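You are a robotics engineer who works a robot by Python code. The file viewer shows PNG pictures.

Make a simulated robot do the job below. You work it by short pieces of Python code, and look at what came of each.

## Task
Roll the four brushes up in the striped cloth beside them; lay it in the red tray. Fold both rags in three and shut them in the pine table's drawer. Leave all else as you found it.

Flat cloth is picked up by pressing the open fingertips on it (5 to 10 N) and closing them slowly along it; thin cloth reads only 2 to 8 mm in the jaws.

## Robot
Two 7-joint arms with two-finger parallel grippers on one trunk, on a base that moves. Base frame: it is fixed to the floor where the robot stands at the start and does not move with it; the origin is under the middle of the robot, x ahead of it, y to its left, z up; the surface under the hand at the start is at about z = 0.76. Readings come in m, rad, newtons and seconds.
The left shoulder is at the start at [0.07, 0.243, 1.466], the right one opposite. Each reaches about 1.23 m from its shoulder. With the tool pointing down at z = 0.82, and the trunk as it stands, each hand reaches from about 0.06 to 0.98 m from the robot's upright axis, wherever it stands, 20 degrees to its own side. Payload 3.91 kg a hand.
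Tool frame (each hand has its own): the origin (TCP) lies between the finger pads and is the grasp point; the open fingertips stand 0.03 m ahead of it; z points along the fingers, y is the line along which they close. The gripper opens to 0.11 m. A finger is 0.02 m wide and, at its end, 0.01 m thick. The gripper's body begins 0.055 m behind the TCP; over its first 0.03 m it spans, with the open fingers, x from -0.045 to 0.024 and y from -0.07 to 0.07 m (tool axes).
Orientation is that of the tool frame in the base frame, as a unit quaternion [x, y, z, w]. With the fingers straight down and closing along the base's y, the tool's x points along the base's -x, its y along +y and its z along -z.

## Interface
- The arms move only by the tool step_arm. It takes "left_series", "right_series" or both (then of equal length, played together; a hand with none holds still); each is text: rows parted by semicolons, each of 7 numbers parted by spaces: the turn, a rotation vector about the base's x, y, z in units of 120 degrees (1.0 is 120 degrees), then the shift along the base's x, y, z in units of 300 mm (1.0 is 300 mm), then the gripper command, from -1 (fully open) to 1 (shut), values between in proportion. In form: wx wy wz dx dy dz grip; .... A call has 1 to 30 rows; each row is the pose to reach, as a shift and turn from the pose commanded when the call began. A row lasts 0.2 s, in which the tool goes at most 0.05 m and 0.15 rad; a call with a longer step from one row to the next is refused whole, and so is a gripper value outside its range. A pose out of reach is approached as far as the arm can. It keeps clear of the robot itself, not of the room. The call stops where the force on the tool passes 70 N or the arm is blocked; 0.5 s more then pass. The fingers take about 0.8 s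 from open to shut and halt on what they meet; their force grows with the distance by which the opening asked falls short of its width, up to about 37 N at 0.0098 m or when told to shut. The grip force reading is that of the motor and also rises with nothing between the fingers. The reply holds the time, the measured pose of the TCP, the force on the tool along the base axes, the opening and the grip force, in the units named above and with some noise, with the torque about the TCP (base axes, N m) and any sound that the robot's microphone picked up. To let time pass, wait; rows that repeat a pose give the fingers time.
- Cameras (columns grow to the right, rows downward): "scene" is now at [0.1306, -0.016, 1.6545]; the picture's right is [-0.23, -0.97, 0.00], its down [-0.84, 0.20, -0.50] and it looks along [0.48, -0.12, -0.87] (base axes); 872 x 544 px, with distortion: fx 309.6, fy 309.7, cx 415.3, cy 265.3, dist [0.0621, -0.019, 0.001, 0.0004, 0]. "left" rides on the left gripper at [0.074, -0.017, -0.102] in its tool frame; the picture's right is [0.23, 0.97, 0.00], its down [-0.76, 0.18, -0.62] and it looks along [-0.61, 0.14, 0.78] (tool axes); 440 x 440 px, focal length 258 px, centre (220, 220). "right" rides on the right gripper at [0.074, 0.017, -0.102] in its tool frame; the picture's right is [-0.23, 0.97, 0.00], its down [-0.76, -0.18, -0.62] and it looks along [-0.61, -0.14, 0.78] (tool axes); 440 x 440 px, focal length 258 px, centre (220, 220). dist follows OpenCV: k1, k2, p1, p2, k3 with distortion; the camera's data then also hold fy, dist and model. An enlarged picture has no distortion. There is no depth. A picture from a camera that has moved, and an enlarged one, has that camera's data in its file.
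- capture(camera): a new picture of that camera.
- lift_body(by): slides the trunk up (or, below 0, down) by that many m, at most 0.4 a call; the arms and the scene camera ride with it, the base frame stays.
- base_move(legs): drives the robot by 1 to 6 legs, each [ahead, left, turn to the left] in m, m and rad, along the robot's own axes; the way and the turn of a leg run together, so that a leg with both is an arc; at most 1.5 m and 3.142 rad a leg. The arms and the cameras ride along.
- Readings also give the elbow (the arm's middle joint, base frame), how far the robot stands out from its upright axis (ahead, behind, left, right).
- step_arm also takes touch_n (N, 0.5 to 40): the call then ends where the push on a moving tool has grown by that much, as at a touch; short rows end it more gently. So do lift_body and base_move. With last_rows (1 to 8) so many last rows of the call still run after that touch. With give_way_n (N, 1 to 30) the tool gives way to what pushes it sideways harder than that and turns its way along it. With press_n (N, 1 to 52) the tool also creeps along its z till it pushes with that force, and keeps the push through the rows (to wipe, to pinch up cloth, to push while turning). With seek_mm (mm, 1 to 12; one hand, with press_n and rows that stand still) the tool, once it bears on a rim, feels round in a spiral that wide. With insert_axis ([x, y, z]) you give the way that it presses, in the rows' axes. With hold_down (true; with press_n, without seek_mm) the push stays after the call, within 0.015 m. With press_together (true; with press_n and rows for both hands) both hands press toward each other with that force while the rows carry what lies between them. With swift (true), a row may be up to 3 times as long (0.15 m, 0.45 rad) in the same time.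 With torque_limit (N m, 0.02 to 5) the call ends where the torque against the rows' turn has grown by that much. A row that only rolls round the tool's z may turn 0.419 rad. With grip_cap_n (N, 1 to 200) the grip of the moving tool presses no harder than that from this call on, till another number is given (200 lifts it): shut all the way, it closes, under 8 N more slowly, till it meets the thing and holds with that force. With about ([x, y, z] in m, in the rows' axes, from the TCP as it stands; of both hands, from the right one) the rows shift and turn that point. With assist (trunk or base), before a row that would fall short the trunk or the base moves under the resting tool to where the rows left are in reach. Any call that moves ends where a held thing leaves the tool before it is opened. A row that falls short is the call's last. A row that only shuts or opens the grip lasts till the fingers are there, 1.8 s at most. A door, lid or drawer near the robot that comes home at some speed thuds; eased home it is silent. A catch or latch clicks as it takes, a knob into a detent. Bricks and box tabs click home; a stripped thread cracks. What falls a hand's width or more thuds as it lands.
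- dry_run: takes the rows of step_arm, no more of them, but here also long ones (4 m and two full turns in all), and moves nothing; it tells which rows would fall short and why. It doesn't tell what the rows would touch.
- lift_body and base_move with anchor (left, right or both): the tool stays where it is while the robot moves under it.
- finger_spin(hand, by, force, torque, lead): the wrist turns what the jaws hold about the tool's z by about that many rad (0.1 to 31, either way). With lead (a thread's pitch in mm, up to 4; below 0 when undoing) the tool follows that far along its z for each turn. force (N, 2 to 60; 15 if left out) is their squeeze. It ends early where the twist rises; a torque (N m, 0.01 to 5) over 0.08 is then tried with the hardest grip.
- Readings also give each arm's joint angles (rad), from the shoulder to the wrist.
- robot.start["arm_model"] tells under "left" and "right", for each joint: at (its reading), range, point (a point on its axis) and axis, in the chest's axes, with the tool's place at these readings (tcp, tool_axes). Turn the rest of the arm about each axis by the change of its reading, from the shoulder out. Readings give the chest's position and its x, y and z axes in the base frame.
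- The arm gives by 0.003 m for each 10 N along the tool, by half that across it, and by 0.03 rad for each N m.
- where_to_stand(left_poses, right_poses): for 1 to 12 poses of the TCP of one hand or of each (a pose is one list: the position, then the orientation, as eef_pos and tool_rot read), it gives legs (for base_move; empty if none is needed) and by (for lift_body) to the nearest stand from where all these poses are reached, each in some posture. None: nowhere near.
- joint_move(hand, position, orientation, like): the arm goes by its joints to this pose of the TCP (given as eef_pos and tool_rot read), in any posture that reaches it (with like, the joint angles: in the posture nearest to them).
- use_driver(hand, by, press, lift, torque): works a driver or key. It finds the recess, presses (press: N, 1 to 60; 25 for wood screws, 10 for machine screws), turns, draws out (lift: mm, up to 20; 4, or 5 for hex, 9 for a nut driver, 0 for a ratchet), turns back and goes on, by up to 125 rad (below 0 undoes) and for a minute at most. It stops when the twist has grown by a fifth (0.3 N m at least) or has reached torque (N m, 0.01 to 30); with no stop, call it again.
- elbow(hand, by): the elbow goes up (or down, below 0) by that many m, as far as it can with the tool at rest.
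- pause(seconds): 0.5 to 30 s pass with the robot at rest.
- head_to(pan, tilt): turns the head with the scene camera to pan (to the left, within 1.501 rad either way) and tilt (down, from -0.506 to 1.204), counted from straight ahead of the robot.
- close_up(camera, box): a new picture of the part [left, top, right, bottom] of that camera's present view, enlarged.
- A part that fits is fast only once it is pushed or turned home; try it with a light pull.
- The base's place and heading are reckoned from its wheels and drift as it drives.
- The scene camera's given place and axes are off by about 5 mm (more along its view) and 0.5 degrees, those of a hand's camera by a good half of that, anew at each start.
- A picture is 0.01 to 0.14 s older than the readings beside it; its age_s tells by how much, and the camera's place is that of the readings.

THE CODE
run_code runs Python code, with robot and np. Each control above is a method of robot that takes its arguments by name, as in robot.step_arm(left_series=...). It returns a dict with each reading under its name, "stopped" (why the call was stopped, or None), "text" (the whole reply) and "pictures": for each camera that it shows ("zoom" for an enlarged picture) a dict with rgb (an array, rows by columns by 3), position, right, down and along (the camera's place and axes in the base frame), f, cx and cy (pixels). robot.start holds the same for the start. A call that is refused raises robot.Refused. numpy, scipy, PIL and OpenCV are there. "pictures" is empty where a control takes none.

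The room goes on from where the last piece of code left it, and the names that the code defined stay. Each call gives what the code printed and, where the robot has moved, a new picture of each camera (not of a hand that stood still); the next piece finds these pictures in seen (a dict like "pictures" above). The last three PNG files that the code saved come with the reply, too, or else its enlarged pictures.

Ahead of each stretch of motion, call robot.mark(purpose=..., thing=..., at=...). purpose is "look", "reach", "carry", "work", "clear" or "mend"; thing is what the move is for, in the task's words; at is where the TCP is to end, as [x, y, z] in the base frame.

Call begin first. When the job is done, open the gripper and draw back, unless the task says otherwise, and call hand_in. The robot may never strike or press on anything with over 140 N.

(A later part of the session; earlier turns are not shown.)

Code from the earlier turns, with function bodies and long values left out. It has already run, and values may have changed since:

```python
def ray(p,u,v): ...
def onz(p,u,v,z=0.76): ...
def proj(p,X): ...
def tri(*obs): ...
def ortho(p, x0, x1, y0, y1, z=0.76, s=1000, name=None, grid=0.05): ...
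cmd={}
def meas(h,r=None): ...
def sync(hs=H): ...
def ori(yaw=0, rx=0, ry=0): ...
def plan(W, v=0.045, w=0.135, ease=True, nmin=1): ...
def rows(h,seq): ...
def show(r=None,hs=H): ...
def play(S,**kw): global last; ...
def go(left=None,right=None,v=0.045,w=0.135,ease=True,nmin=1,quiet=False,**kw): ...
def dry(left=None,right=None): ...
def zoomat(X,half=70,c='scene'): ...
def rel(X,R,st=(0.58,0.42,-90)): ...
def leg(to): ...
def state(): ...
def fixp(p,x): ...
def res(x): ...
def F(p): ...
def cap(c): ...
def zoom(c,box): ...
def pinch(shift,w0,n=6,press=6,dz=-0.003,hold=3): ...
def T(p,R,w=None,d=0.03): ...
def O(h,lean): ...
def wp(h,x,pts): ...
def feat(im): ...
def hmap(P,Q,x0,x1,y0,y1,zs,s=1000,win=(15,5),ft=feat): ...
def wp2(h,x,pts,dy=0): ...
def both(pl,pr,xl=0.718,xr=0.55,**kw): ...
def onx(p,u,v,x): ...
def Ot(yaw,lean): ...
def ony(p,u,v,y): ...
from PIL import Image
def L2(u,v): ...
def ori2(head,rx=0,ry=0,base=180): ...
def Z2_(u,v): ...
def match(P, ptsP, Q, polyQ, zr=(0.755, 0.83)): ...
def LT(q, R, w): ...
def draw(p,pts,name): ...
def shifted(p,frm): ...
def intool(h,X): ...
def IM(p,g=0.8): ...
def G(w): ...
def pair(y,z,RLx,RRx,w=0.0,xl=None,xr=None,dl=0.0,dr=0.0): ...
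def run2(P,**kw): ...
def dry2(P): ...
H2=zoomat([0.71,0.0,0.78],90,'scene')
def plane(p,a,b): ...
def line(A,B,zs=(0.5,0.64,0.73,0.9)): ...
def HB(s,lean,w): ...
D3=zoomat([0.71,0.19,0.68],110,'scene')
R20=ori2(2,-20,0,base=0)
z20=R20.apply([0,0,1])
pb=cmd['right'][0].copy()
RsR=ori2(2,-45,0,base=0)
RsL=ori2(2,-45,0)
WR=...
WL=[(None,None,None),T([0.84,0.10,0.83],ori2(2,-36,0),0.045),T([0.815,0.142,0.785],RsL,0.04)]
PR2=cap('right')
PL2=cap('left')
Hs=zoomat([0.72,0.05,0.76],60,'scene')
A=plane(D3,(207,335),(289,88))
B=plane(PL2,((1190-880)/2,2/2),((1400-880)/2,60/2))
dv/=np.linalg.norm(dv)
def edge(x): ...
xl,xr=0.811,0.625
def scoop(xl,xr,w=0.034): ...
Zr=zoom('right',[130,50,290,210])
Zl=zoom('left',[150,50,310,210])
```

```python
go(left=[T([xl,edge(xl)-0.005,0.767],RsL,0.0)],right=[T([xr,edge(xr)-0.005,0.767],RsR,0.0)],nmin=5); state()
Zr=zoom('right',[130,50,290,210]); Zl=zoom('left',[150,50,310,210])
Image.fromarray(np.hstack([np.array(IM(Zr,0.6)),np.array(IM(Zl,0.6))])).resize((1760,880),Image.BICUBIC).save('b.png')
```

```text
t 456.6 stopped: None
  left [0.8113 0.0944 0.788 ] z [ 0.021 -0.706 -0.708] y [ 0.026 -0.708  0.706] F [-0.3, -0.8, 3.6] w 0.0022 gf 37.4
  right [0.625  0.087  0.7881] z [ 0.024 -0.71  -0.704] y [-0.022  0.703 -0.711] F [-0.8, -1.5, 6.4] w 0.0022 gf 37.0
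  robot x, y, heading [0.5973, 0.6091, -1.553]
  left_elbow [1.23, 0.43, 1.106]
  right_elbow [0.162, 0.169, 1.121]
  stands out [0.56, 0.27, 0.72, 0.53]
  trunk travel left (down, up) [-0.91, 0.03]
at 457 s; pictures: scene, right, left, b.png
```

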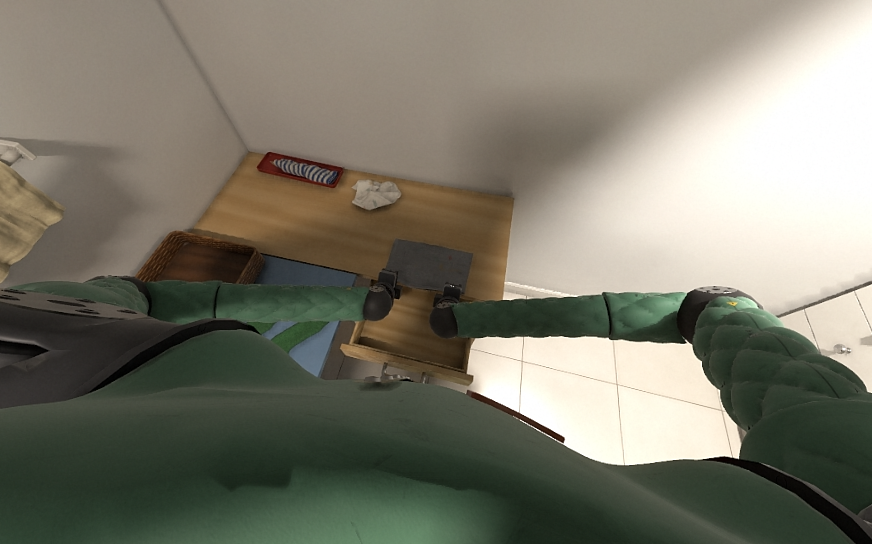

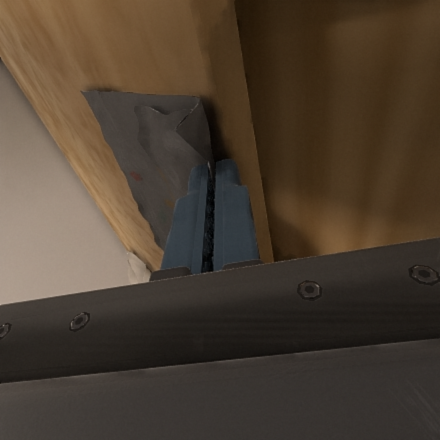

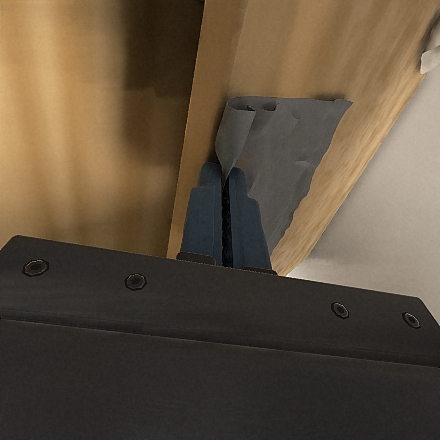

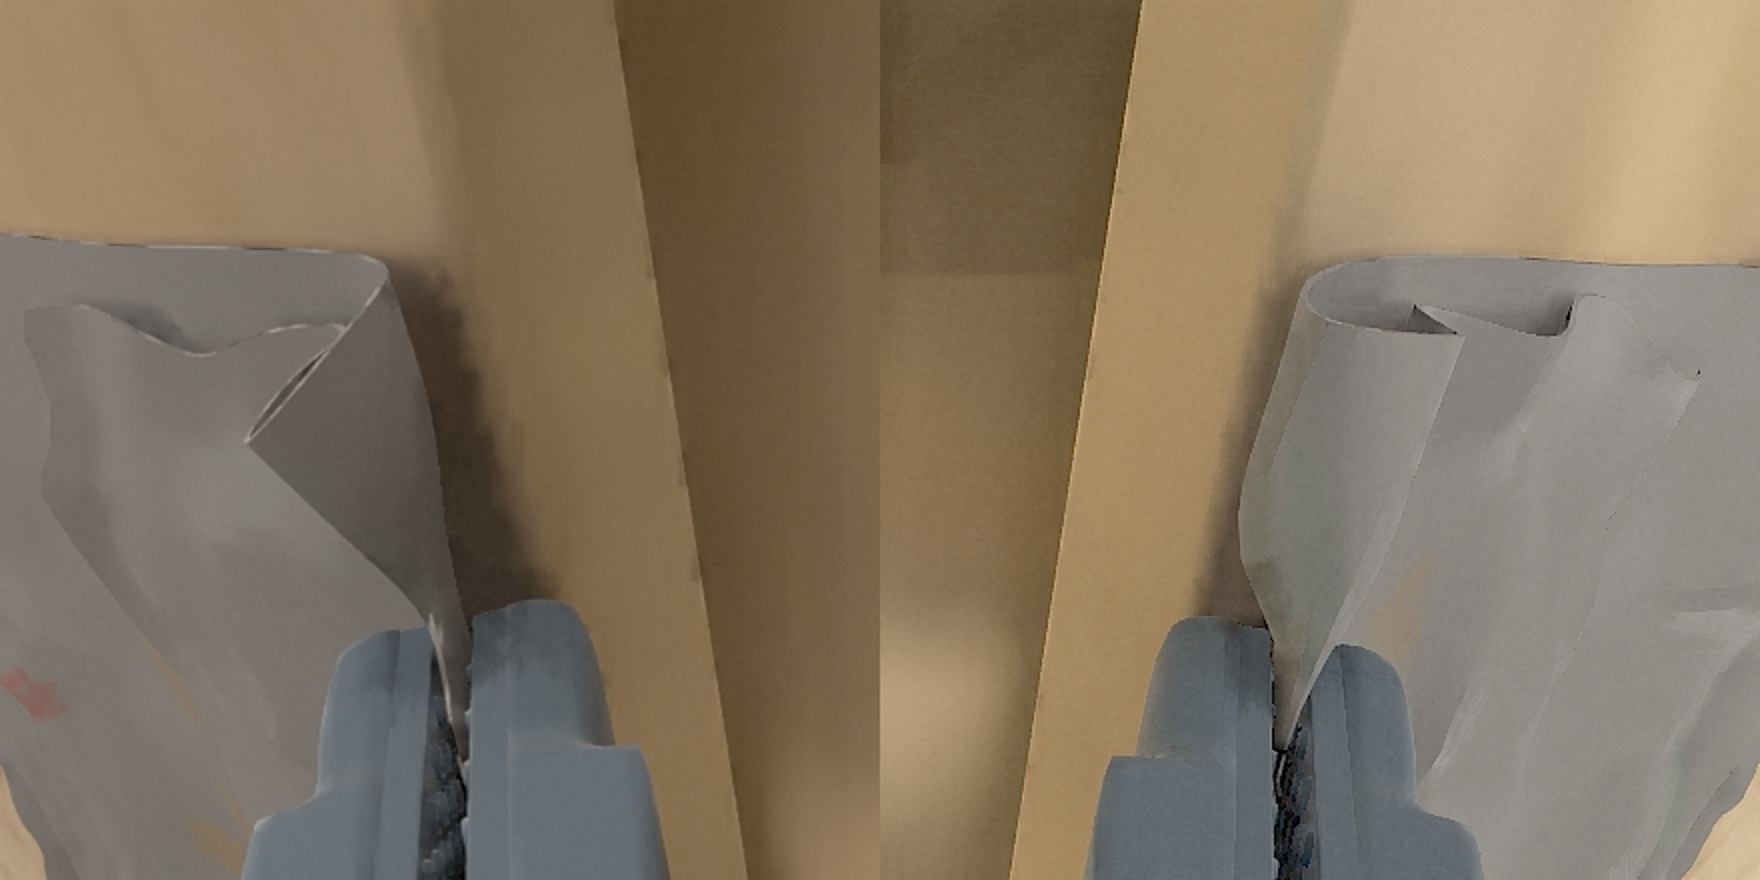

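```python
XL,XR=0.8115,0.6245
def O2(lean): return ori2(2,lean,0),ori2(2,lean,0,base=0)
P=[pair(0.085,0.79,*O2(-42)),pair(0.115,0.85,*O2(-30)),pair(0.14,0.91,*O2(-18),xl=0.809,xr=0.620),pair(0.16,0.90,*O2(-10),xl=0.806,xr=0.616)]
robot.mark(purpose='carry',thing='grey rag',at=[0.711,0.165,0.93])
dry2(P); run2(P,v=0.025,w=0.1); state()
Hs=zoomat([0.72,0.15,0.80],75,'scene'); IM(Hs,0.7).save('a.png')
Image.fromarray(np.hstack([np.array(IM(cap('right'),0.6)),np.array(IM(cap('left'),0.6))])).resize((1760,880),Image.BICUBIC).save('b.png')
```

```text
6 rows: every row is in reach
t 458.8 stopped: None
  left [0.8064 0.1689 0.9287] z [-0.001 -0.169 -0.986] y [ 0.032 -0.985  0.169] F [-0.6, -0.1, 0.0] w 0.0022 gf 36.9
  right [0.6164 0.1615 0.9276] z [ 0.011 -0.171 -0.985] y [-0.029  0.985 -0.171] F [1.0, -0.2, 0.1] w 0.0022 gf 36.9
  robot x, y, heading [0.5973, 0.6091, -1.553]
  left_elbow [1.268, 0.391, 1.171]
  right_elbow [0.119, 0.146, 1.178]
  stands out [0.56, 0.27, 0.76, 0.57]
  trunk travel left (down, up) [-0.91, 0.03]
at 459 s; pictures: scene, right, left, a.png, b.png
```

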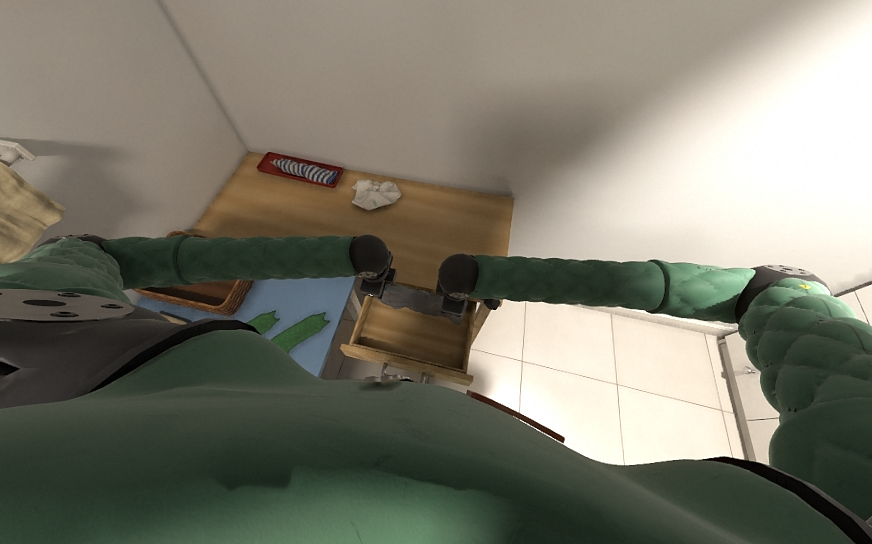

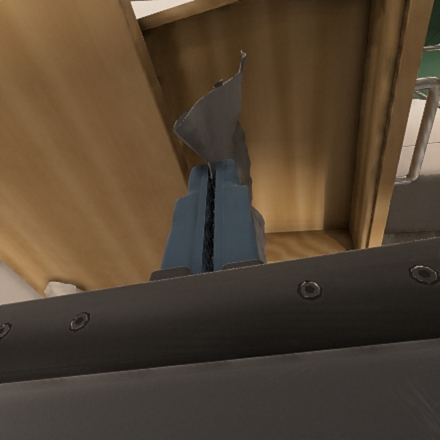

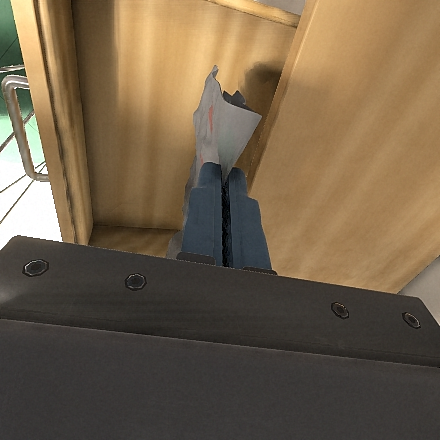

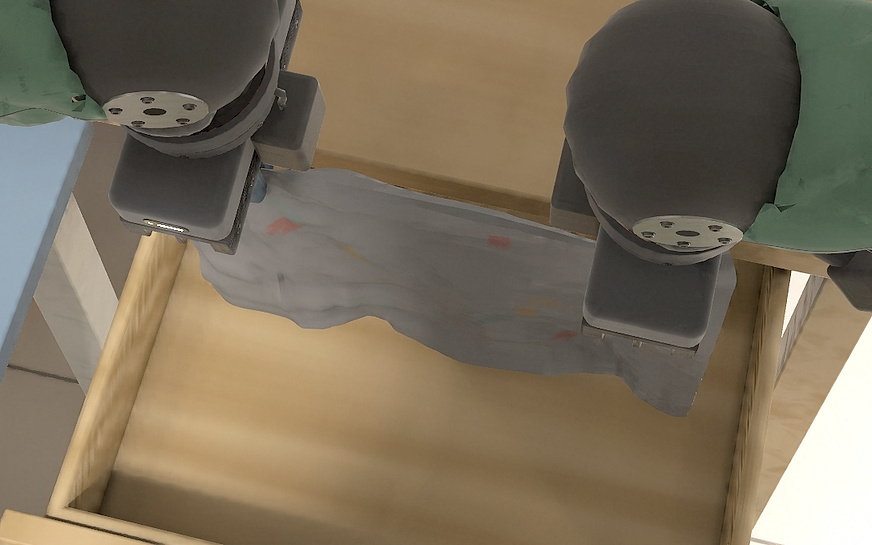

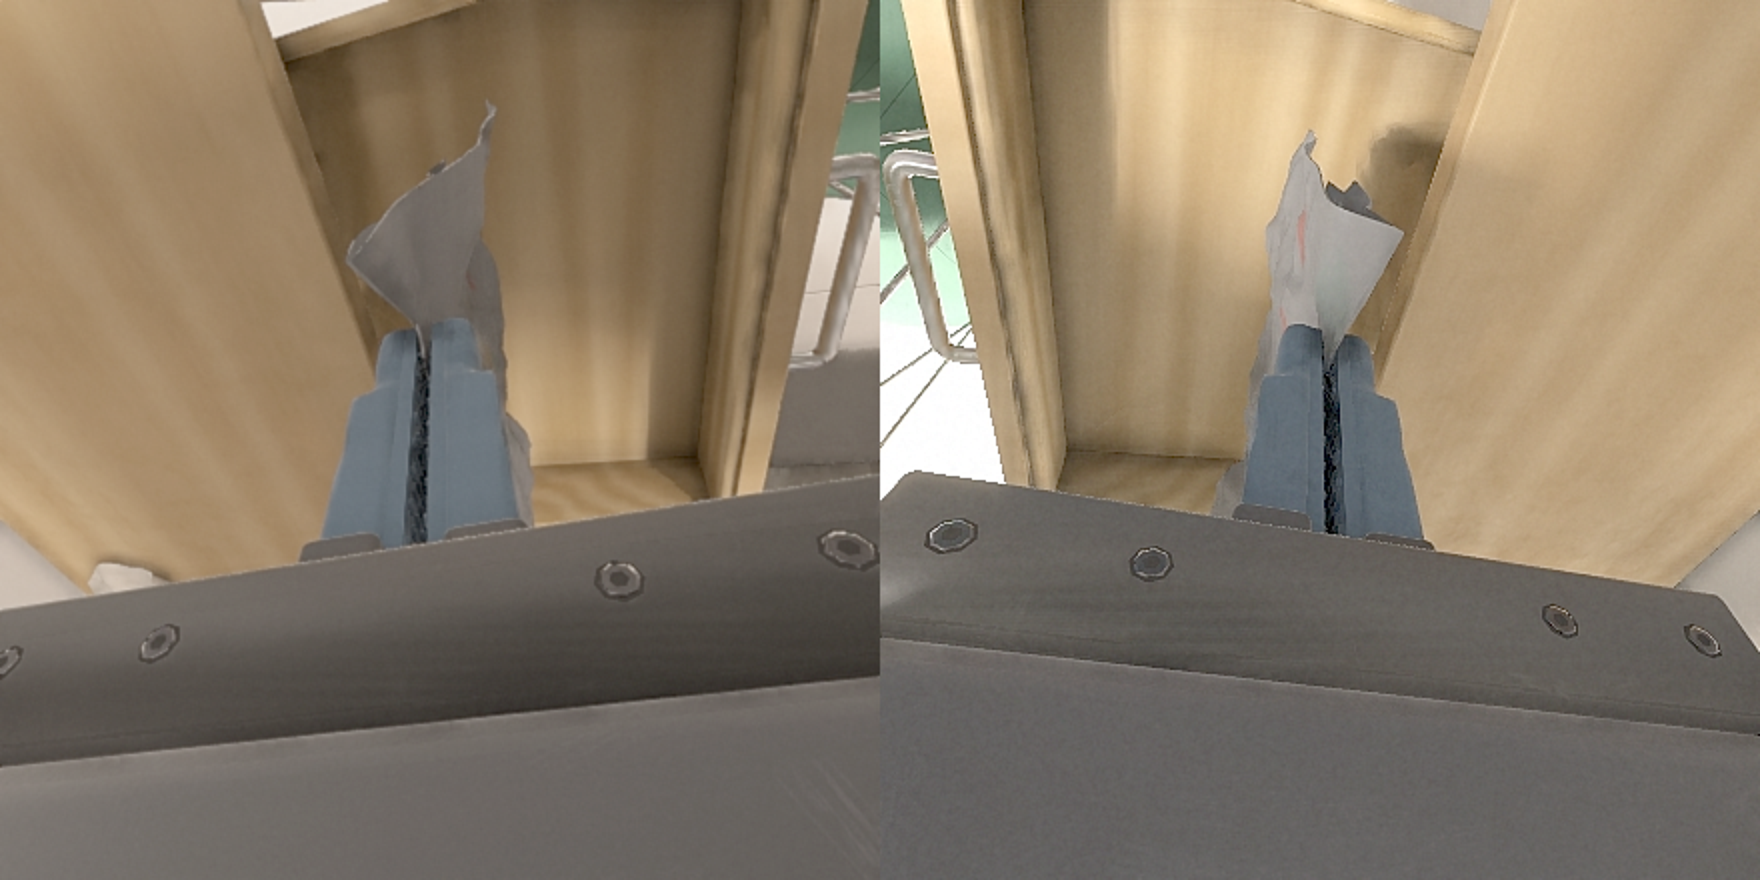

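```python
XL,XR=0.806,0.616
P=[pair(0.148,0.828,*O2(-12)),pair(0.185,0.802,*O2(-12)),pair(0.226,0.776,*O2(-8)),pair(0.262,0.745,*O2(-2))]
robot.mark(purpose='work',thing='grey rag: second fold, in the drawer',at=[0.711,0.195,0.70])
dry2(P); run2(P,v=0.02,w=0.1); state()
Hs=zoomat([0.72,0.2,0.68],75,'scene'); IM(Hs,0.7).save('a.png')
PR2=cap('right'); PL2=cap('left')
Image.fromarray(np.hstack([np.array(IM(PR2,0.6)),np.array(IM(PL2,0.6))])).resize((1760,880),Image.BICUBIC).save('b.png')
```

```text
6 rows: every row is in reach
t 462.0 stopped: None
  left [0.8069 0.267  0.7737] z [-0.001 -0.034 -0.999] y [ 0.032 -0.999  0.034] F [-1.3, -0.4, 0.3] w 0.0022 gf 36.6
  right [0.6165 0.2592 0.7729] z [ 0.005 -0.034 -0.999] y [-0.03   0.999 -0.034] F [1.7, 0.1, -0.1] w 0.0022 gf 36.7
  robot x, y, heading [0.5973, 0.6091, -1.553]
  left_elbow [1.251, 0.441, 1.128]
  right_elbow [0.136, 0.205, 1.1]
  stands out [0.5, 0.27, 0.74, 0.55]
  trunk travel left (down, up) [-0.91, 0.03]
at 462 s; pictures: scene, right, left, a.png, b.png
```

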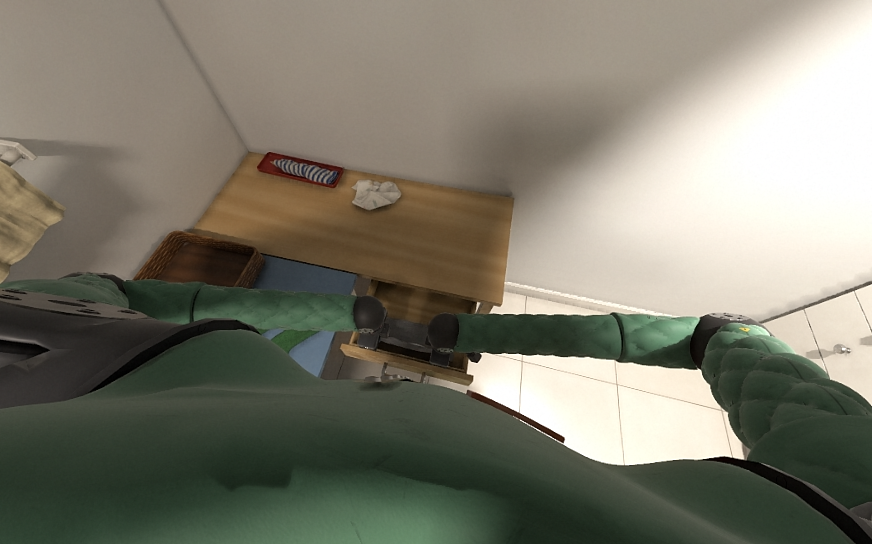

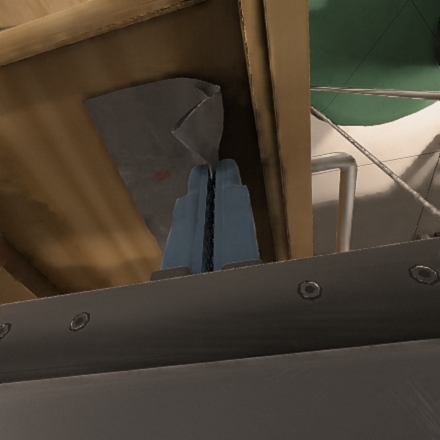

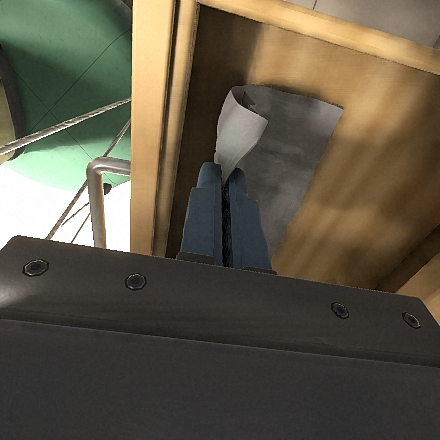

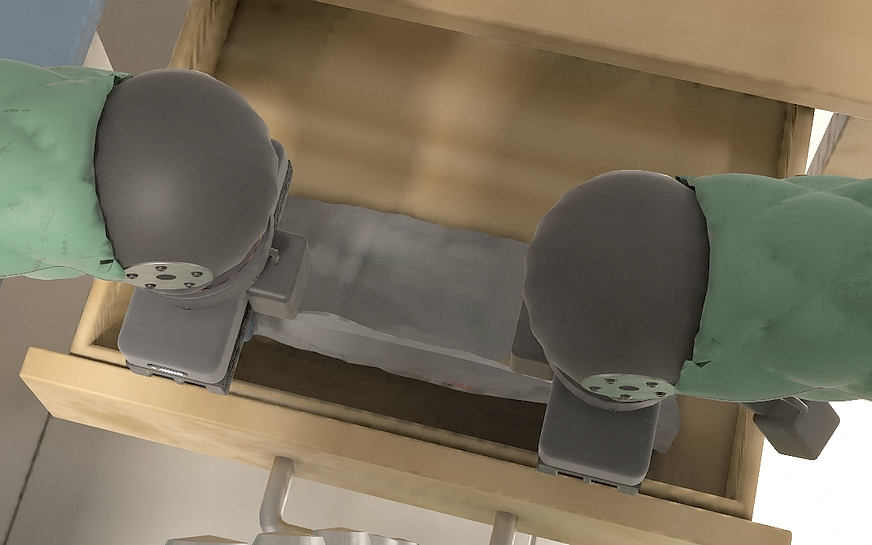

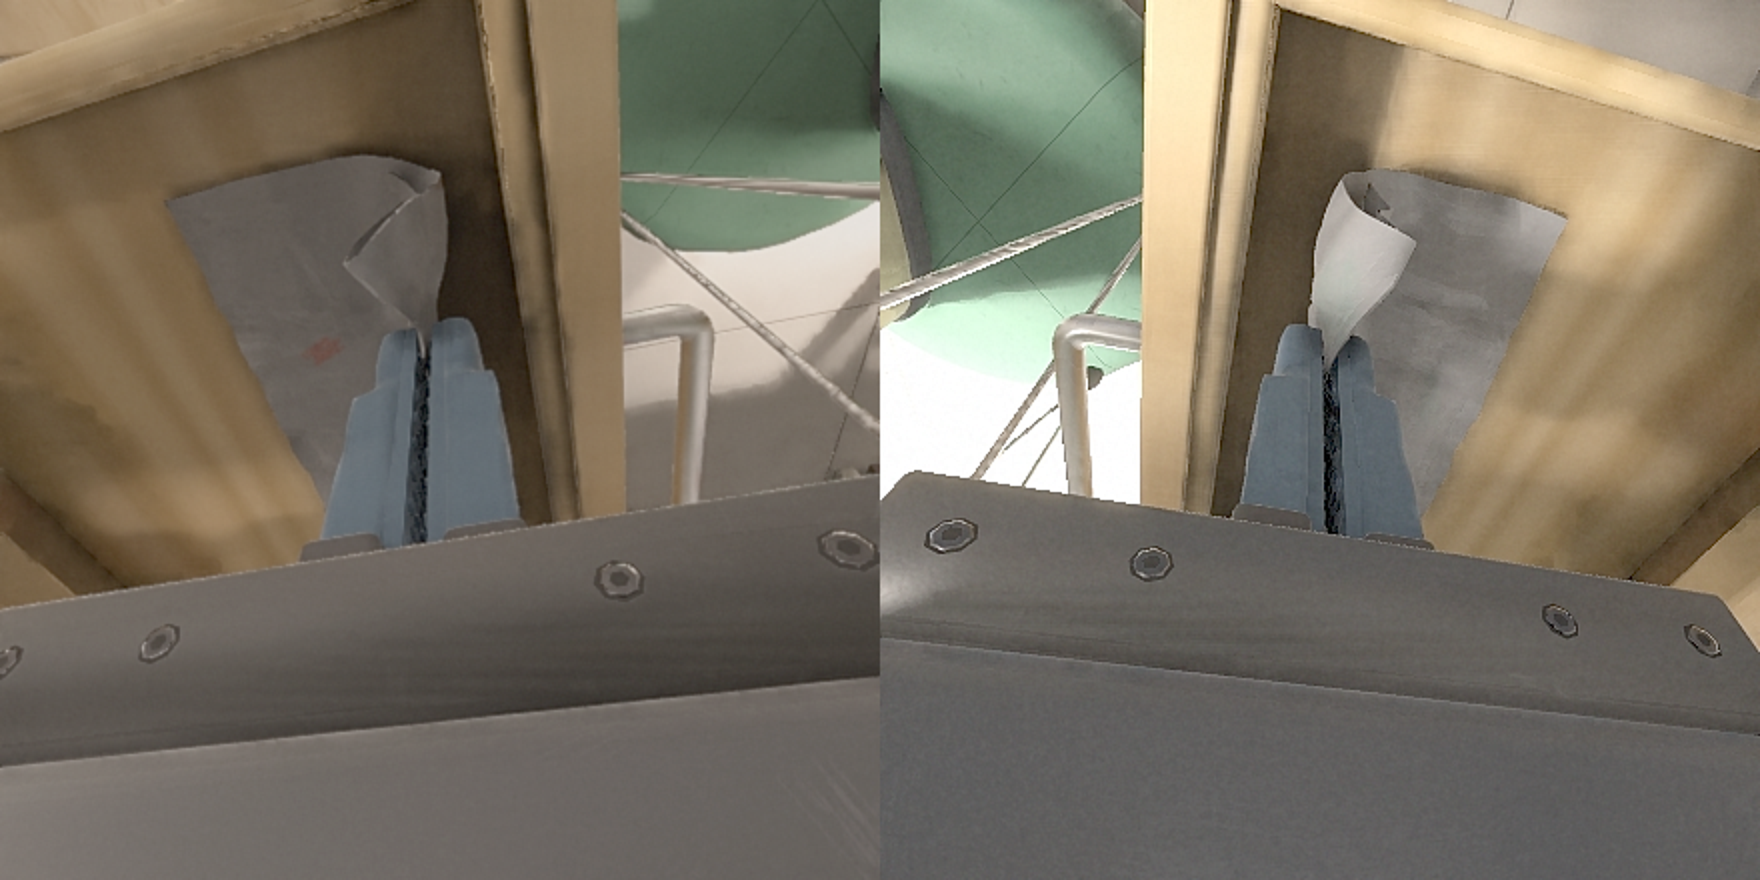

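```python
print('R corner',onz(PR2,165/2,200/2,0.655),'edge',onz(PR2,240/2,365/2,0.655),onz(PR2,322/2,500/2,0.655))
print('L corner',onz(PL2,(1568-880)/2,218/2,0.655),'edge',onz(PL2,(1500-880)/2,365/2,0.655),onz(PL2,(1428-880)/2,520/2,0.655))
print('scene',onz(Hs,290,197,0.655),onz(Hs,400,213,0.655),onz(Hs,525,243,0.655))
print('R flap corner',onx(PR2,388/2,171/2,0.585),'fold end',onx(PR2,344/2,263/2,0.582),'bulge',onx(PR2,440/2,172/2,0.577))
print('L flap corner',onx(PL2,(1370-880)/2,184/2,0.84),'fold end',onx(PL2,(1416-880)/2,241/2,0.845),'bulge',onx(PL2,(1345-880)/2,175/2,0.85))
Zr=zoom('right',[140,50,260,170]); Zl=zoom('left',[190,60,310,180])
Image.fromarray(np.hstack([np.array(IM(Zr,0.6)),np.array(IM(Zl,0.6))])).resize((1760,880),Image.BICUBIC).save('b.png')
```

```text
R corner [0.574 0.151 0.655] edge [0.6514 0.1472 0.655 ] [0.7497 0.155  0.655 ]
L corner [0.8468 0.168  0.655 ] edge [0.7763 0.1624 0.655 ] [0.6617 0.1536 0.655 ]
scene [0.8182 0.1679 0.655 ] [0.7534 0.1604 0.655 ] [0.6788 0.1588 0.655 ]
R flap corner [0.585  0.239  0.6335] fold end [0.582  0.2417 0.7496] bulge [0.577  0.2651 0.6976]
L flap corner [0.84   0.2526 0.6624] fold end [0.845  0.2507 0.7406] bulge [0.85   0.2692 0.7129]
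at 462 s; pictures: b.png
```

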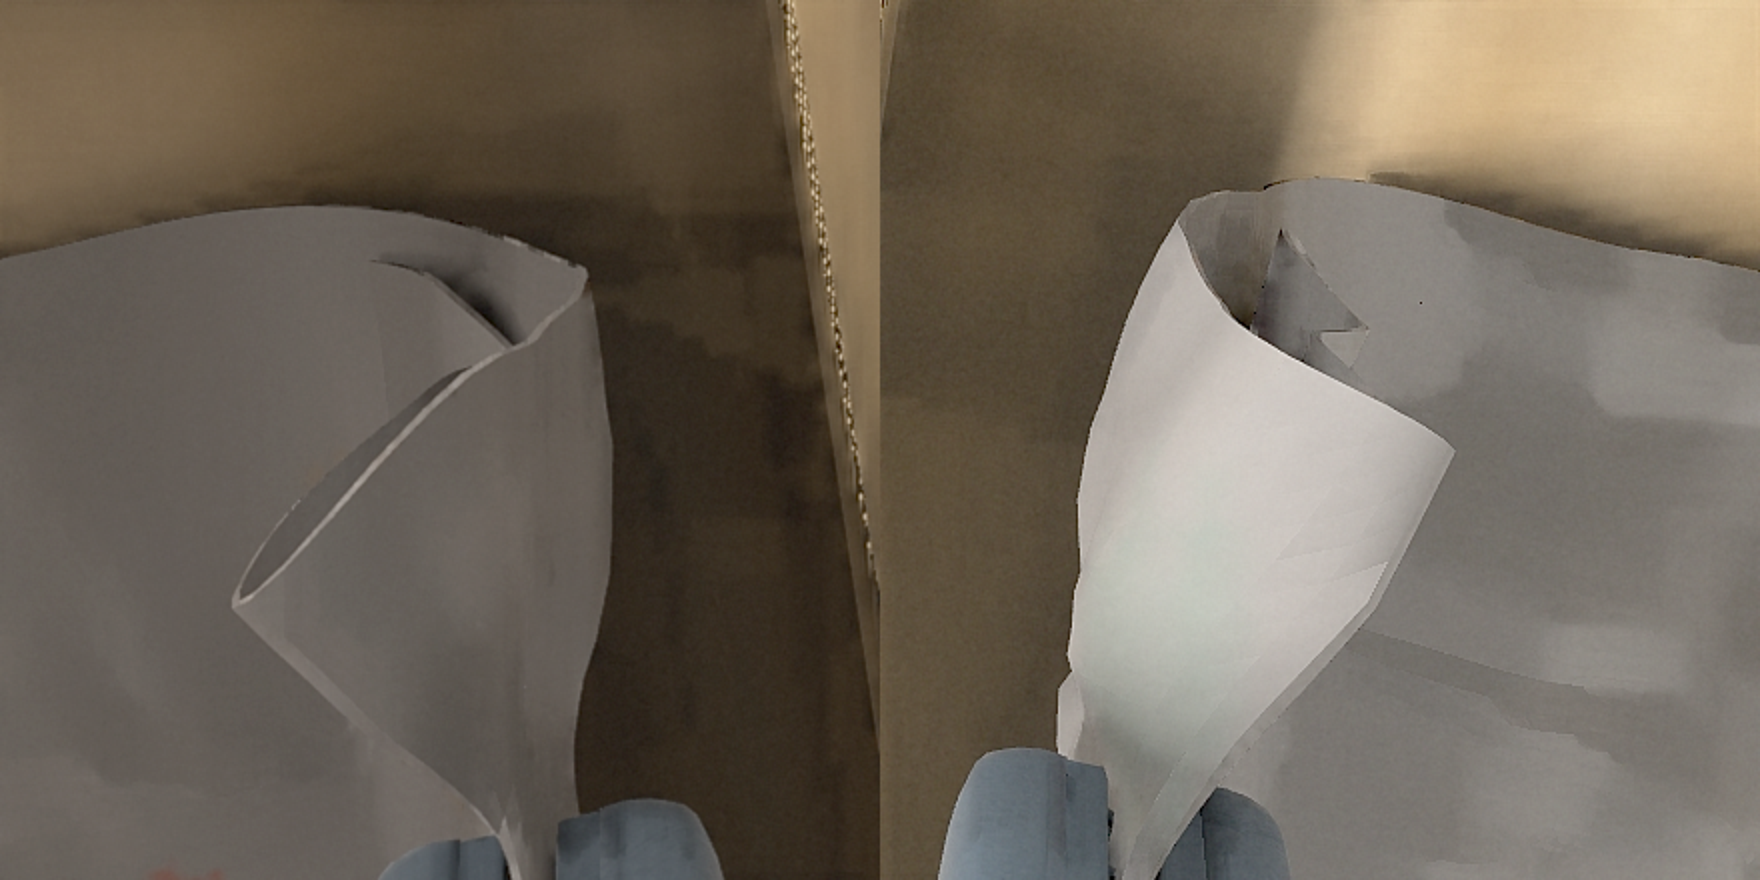

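```python
XL,XR=0.807,0.618
kw_=dict(dl=0.004,dr=-0.004)
P=[pair(0.243,0.730,*O2(1),dl=0.002,dr=-0.002),pair(0.212,0.717,*O2(4),**kw_),pair(0.188,0.695,*O2(6),**kw_),pair(0.177,0.670,*O2(6),**kw_)]
dry2(P); run2(P,v=0.015,w=0.1,touch_n=8); state()
Hs=zoomat([0.72,0.2,0.68],75,'scene'); IM(Hs,0.7).save('a.png')
PR2=cap('right'); PL2=cap('left')
Image.fromarray(np.hstack([np.array(IM(PR2,0.6)),np.array(IM(PL2,0.6))])).resize((1760,880),Image.BICUBIC).save('b.png')
```

```text
3 rows: every row is in reach
t 467.6 stopped: None
  left [0.8078 0.1819 0.6992] z [-0.006  0.114 -0.993] y [ 0.034 -0.993 -0.114] F [-0.8, -0.8, 1.9] w 0.0022 gf 36.7
  right [0.6182 0.1665 0.698 ] z [ 0.004  0.104 -0.995] y [-0.03   0.994  0.104] F [1.2, 0.3, 0.0] w 0.0022 gf 37.6
  robot x, y, heading [0.5973, 0.6091, -1.553]
  left_elbow [1.206, 0.388, 1.098]
  right_elbow [0.163, 0.188, 1.101]
  stands out [0.53, 0.27, 0.7, 0.52]
  trunk travel left (down, up) [-0.91, 0.03]
at 468 s; pictures: scene, right, left, a.png, b.png
```

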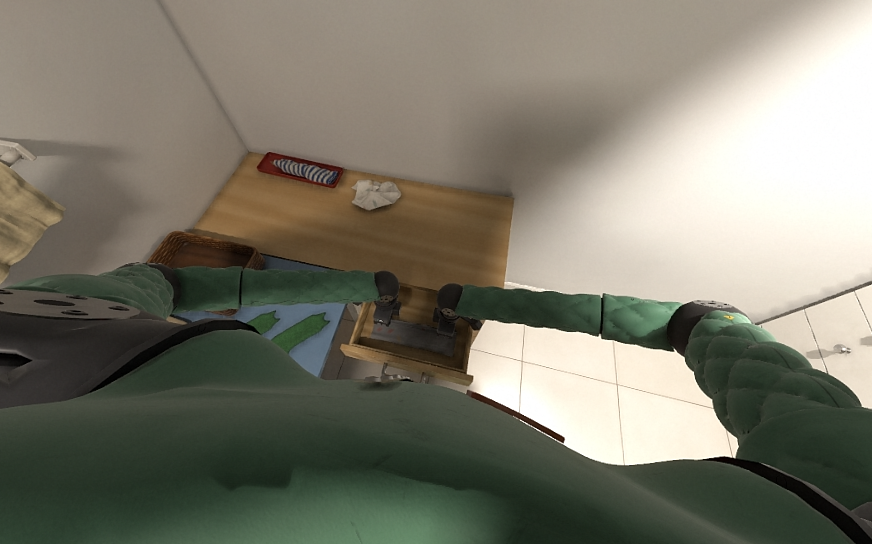

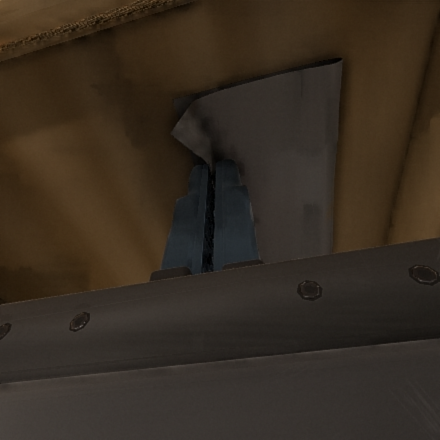

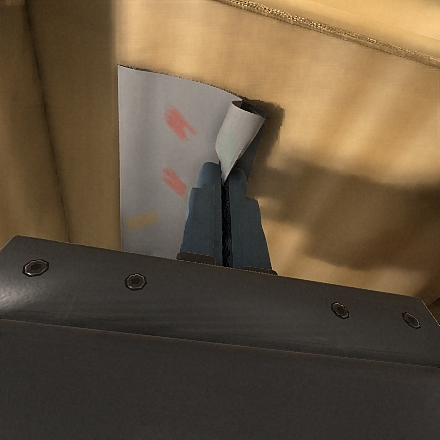

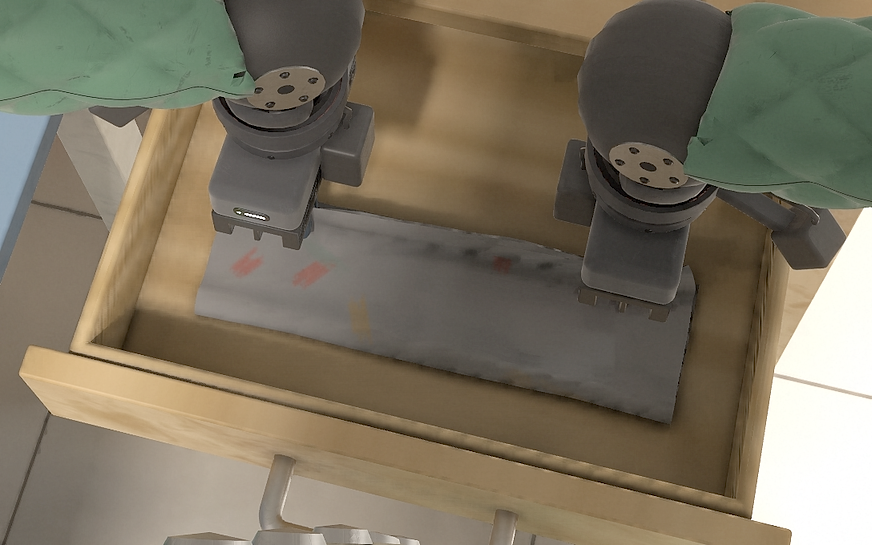

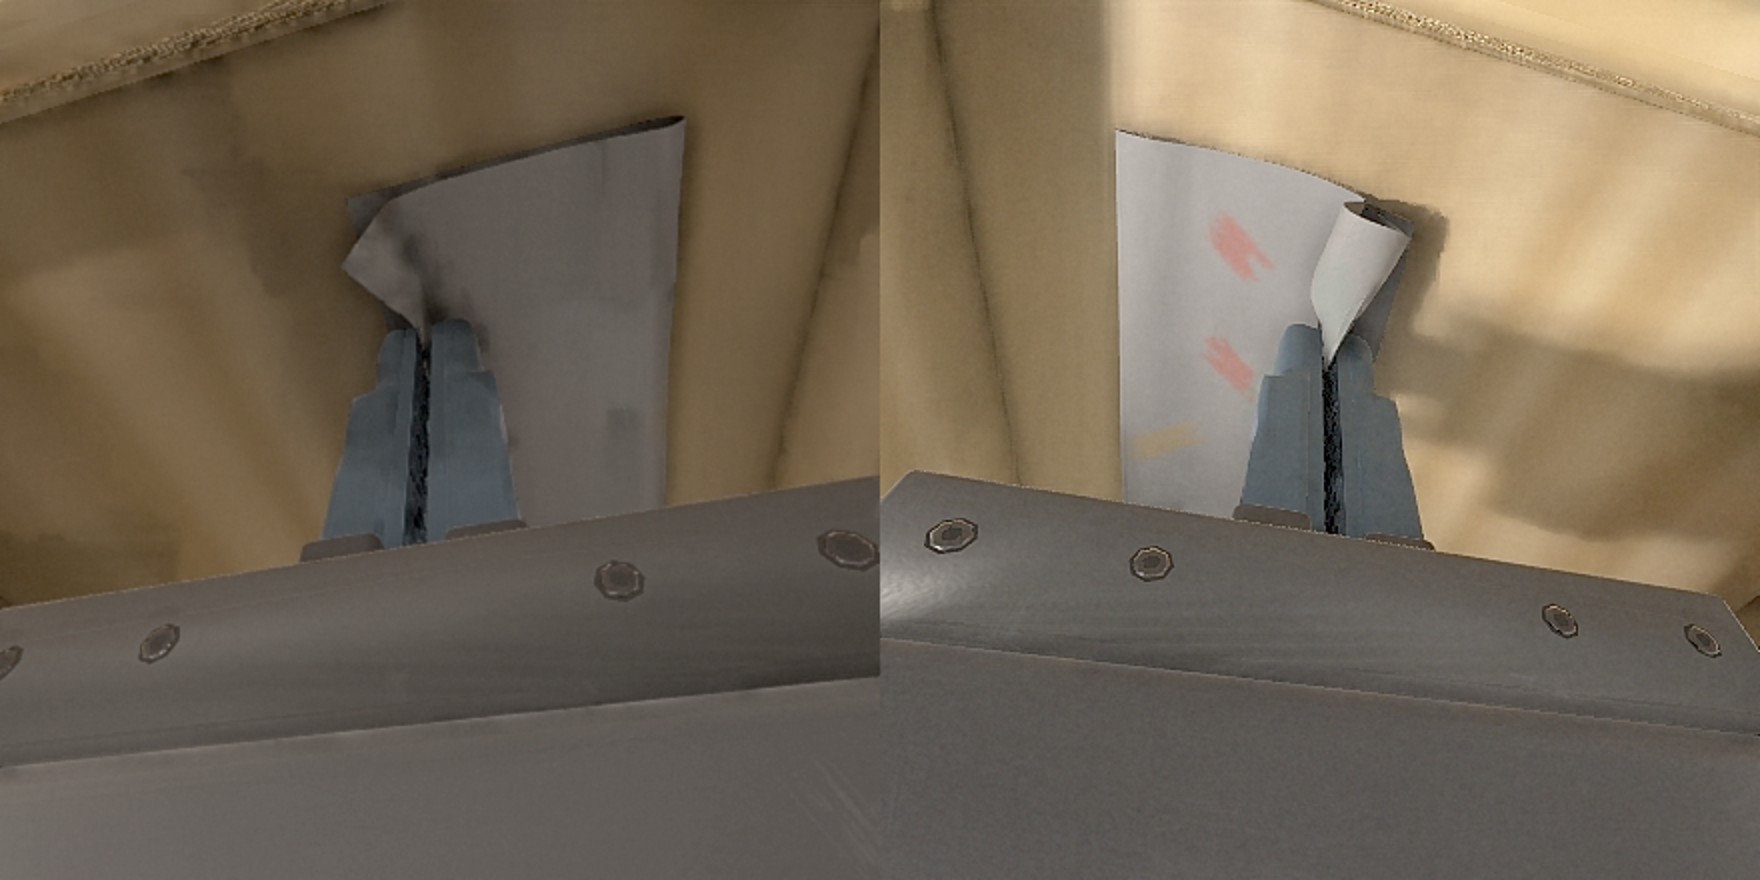

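```python
robot.mark(purpose='clear',thing='grey rag: let go and smooth the lip',at=[0.712,0.16,0.70])
kw_=dict(dl=0.004,dr=-0.004)
run2([pair(0.169,0.669,*O2(0),w=0.024,**kw_)],nmin=3,quiet=True)
run2([pair(0.156,0.665,*O2(-8),w=0.028,**kw_),pair(0.143,0.664,*O2(-14),w=0.028,**kw_)],v=0.008,w=0.08,touch_n=6)
run2([pair(0.155,0.70,*O2(-12),w=0.028,**kw_),pair(0.205,0.70,*O2(0),w=0.028,**kw_)],v=0.025); state()
Hs=zoomat([0.72,0.2,0.68],75,'scene'); IM(Hs,0.7).save('a.png')
PR2=cap('right'); PL2=cap('left')
Image.fromarray(np.hstack([np.array(IM(PR2,0.6)),np.array(IM(PL2,0.6))])).resize((1760,880),Image.BICUBIC).save('b.png')
```

```text
t 471.1 stopped: stopped in row 4 (right hand): the force on the tool changed by as much as was asked; the commanded pose now lies on the row's line, as far along as the tool got
  left [0.8069 0.1606 0.6929] z [ 0.007 -0.207 -0.978] y [ 0.031 -0.978  0.207] F [0.3, -1.0, 2.2] w 0.0278 gf 0.0
  right [0.6184 0.1462 0.6934] z [ 0.007 -0.205 -0.979] y [-0.031  0.978 -0.205] F [0.7, -0.8, 3.6] w 0.028 gf 0.0
t 472.4 stopped: None
  left [0.8074 0.2128 0.7297] z [-0.002 -0.008 -1.   ] y [ 0.034 -0.999  0.008] F [0.3, -0.3, 0.3] w 0.0278 gf 0.1
  right [0.6177 0.1979 0.7288] z [ 0.006  0.    -1.   ] y [-0.03  1.   -0.  ] F [0.1, -0.2, 0.0] w 0.0283 gf 0.1
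  robot x, y, heading [0.5973, 0.6091, -1.553]
  left_elbow [1.227, 0.417, 1.108]
  right_elbow [0.148, 0.196, 1.102]
  stands out [0.51, 0.27, 0.72, 0.54]
  trunk travel left (down, up) [-0.91, 0.03]
at 472 s; pictures: scene, right, left, a.png, b.png
```

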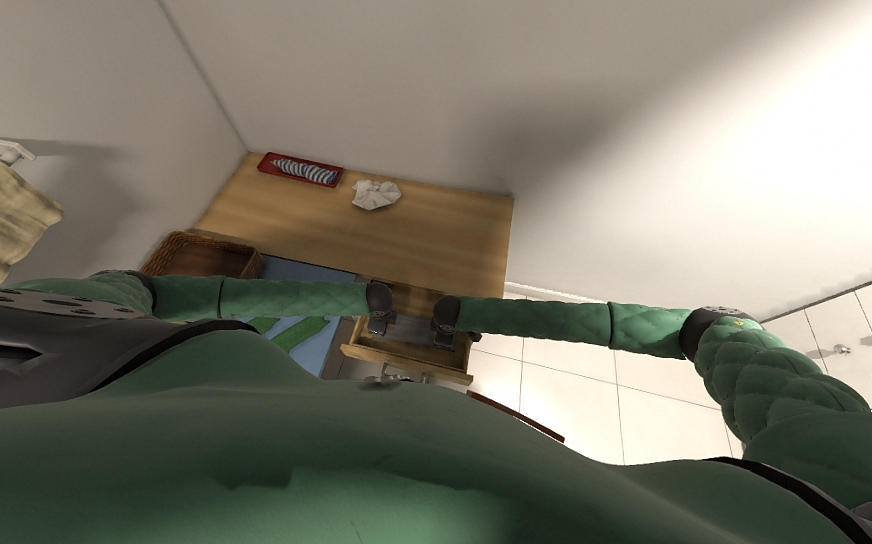

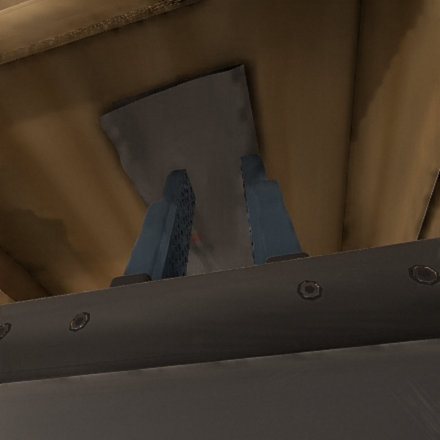

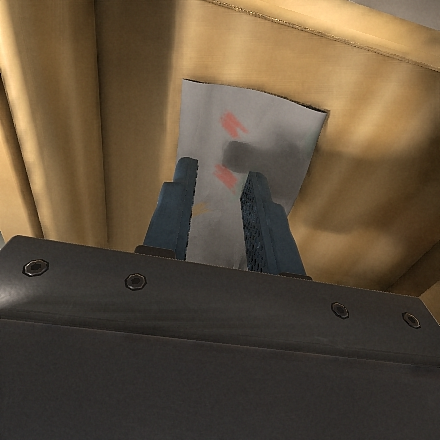

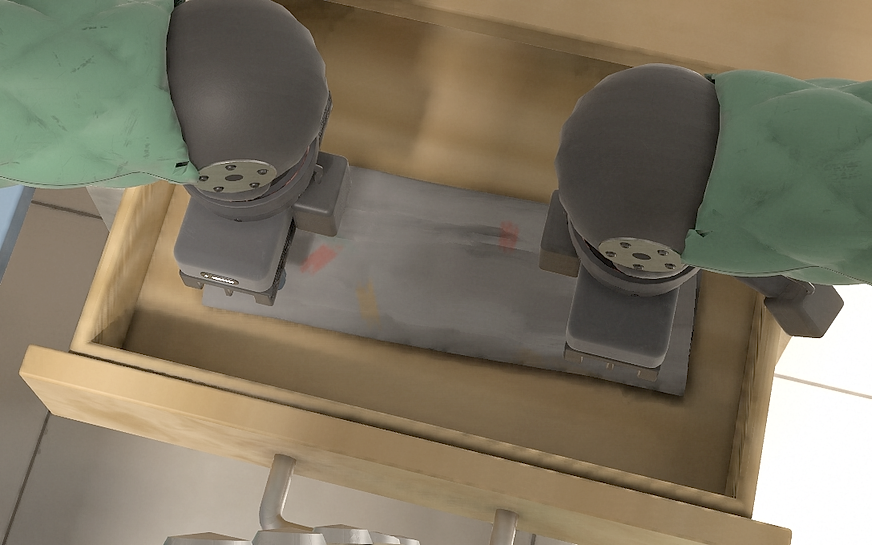

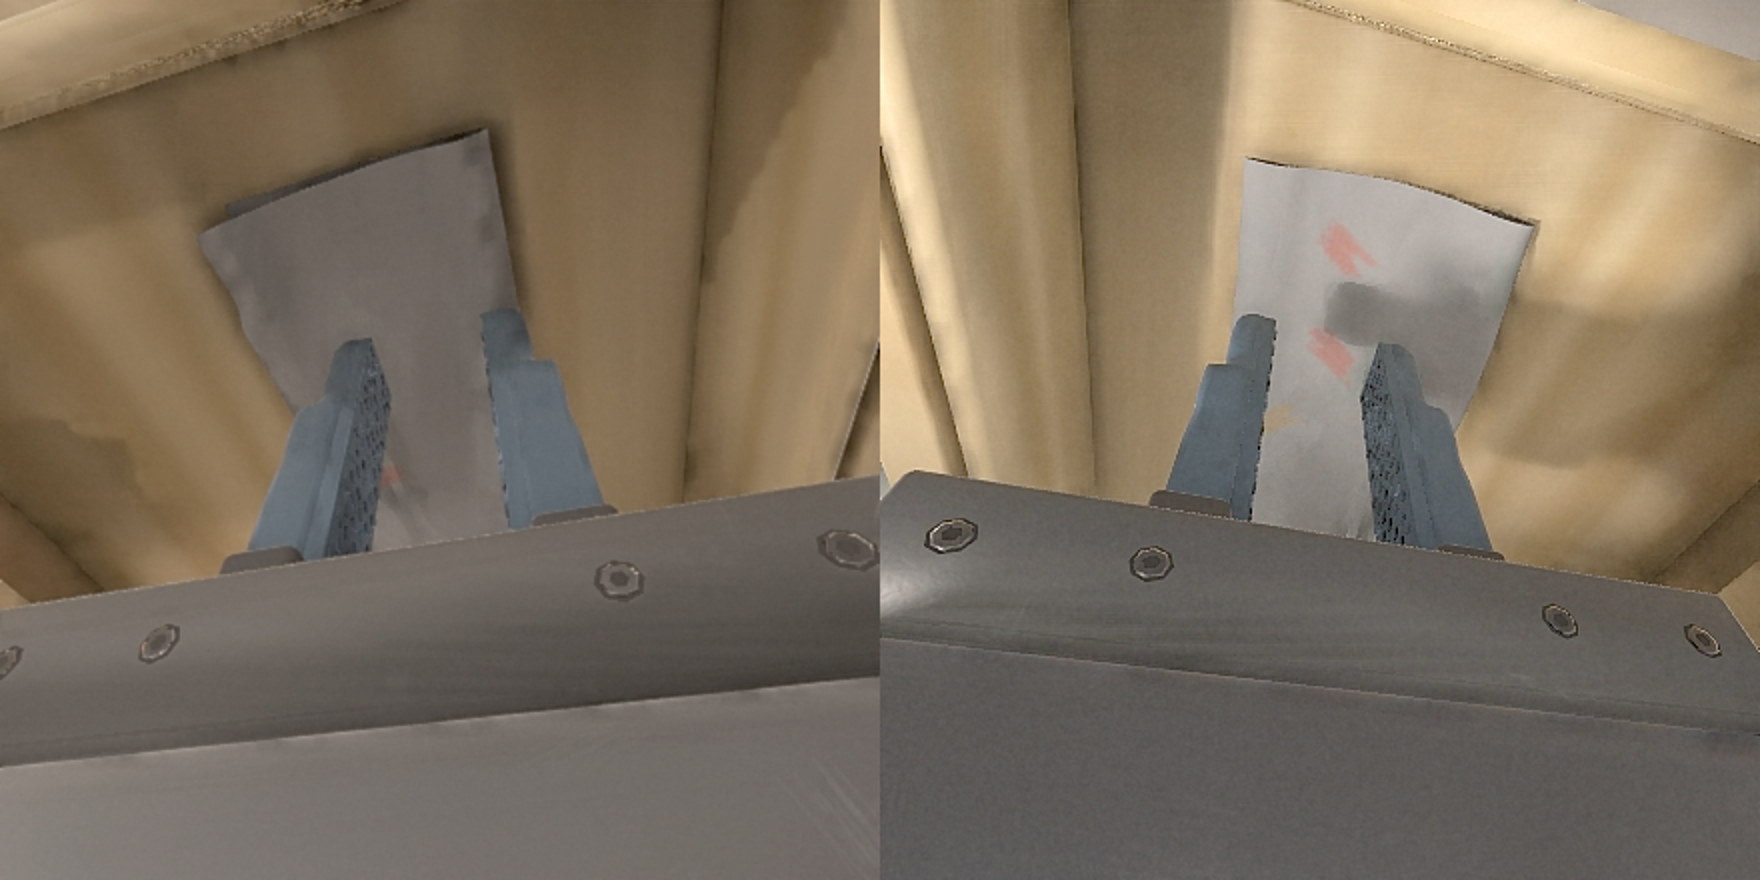

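```python
c=[onz(PR2,200/2,236/2,0.659),onz(PR2,226/2,206/2,0.655),onz(PR2,487/2,128/2,0.658),onz(PL2,(1246-880)/2,157/2,0.658),onz(PL2,(1535-880)/2,225/2,0.659)]
print(np.array(c).round(4))
XL,XR=0.800,0.626
kw_=dict(dl=0.005,dr=-0.005)
robot.mark(purpose='work',thing='grey rag: slide it further into the drawer',at=[0.713,0.14,0.69])
run2([pair(0.207,0.672,*O2(0),w=0.006,**kw_),pair(0.207,0.6615,*O2(0),w=0.006,**kw_)],v=0.012)
```

```text
[[0.5799 0.1267 0.659 ]
 [0.5738 0.1374 0.655 ]
 [0.5688 0.2222 0.658 ]
 [0.8456 0.2453 0.658 ]
 [0.8504 0.1525 0.659 ]]
t 474.3 stopped: None
  left [0.8005 0.2159 0.691 ] z [-0.004 -0.008 -1.   ] y [ 0.034 -0.999  0.008] F [0.6, -0.2, 0.4] w 0.0055 gf 0.0
  right [0.6251 0.1992 0.6901] z [ 0.004  0.004 -1.   ] y [-0.03   1.     0.004] F [-0.2, 0.1, 2.7] w 0.0065 gf 0.0
at 474 s; pictures: scene, right, left
```

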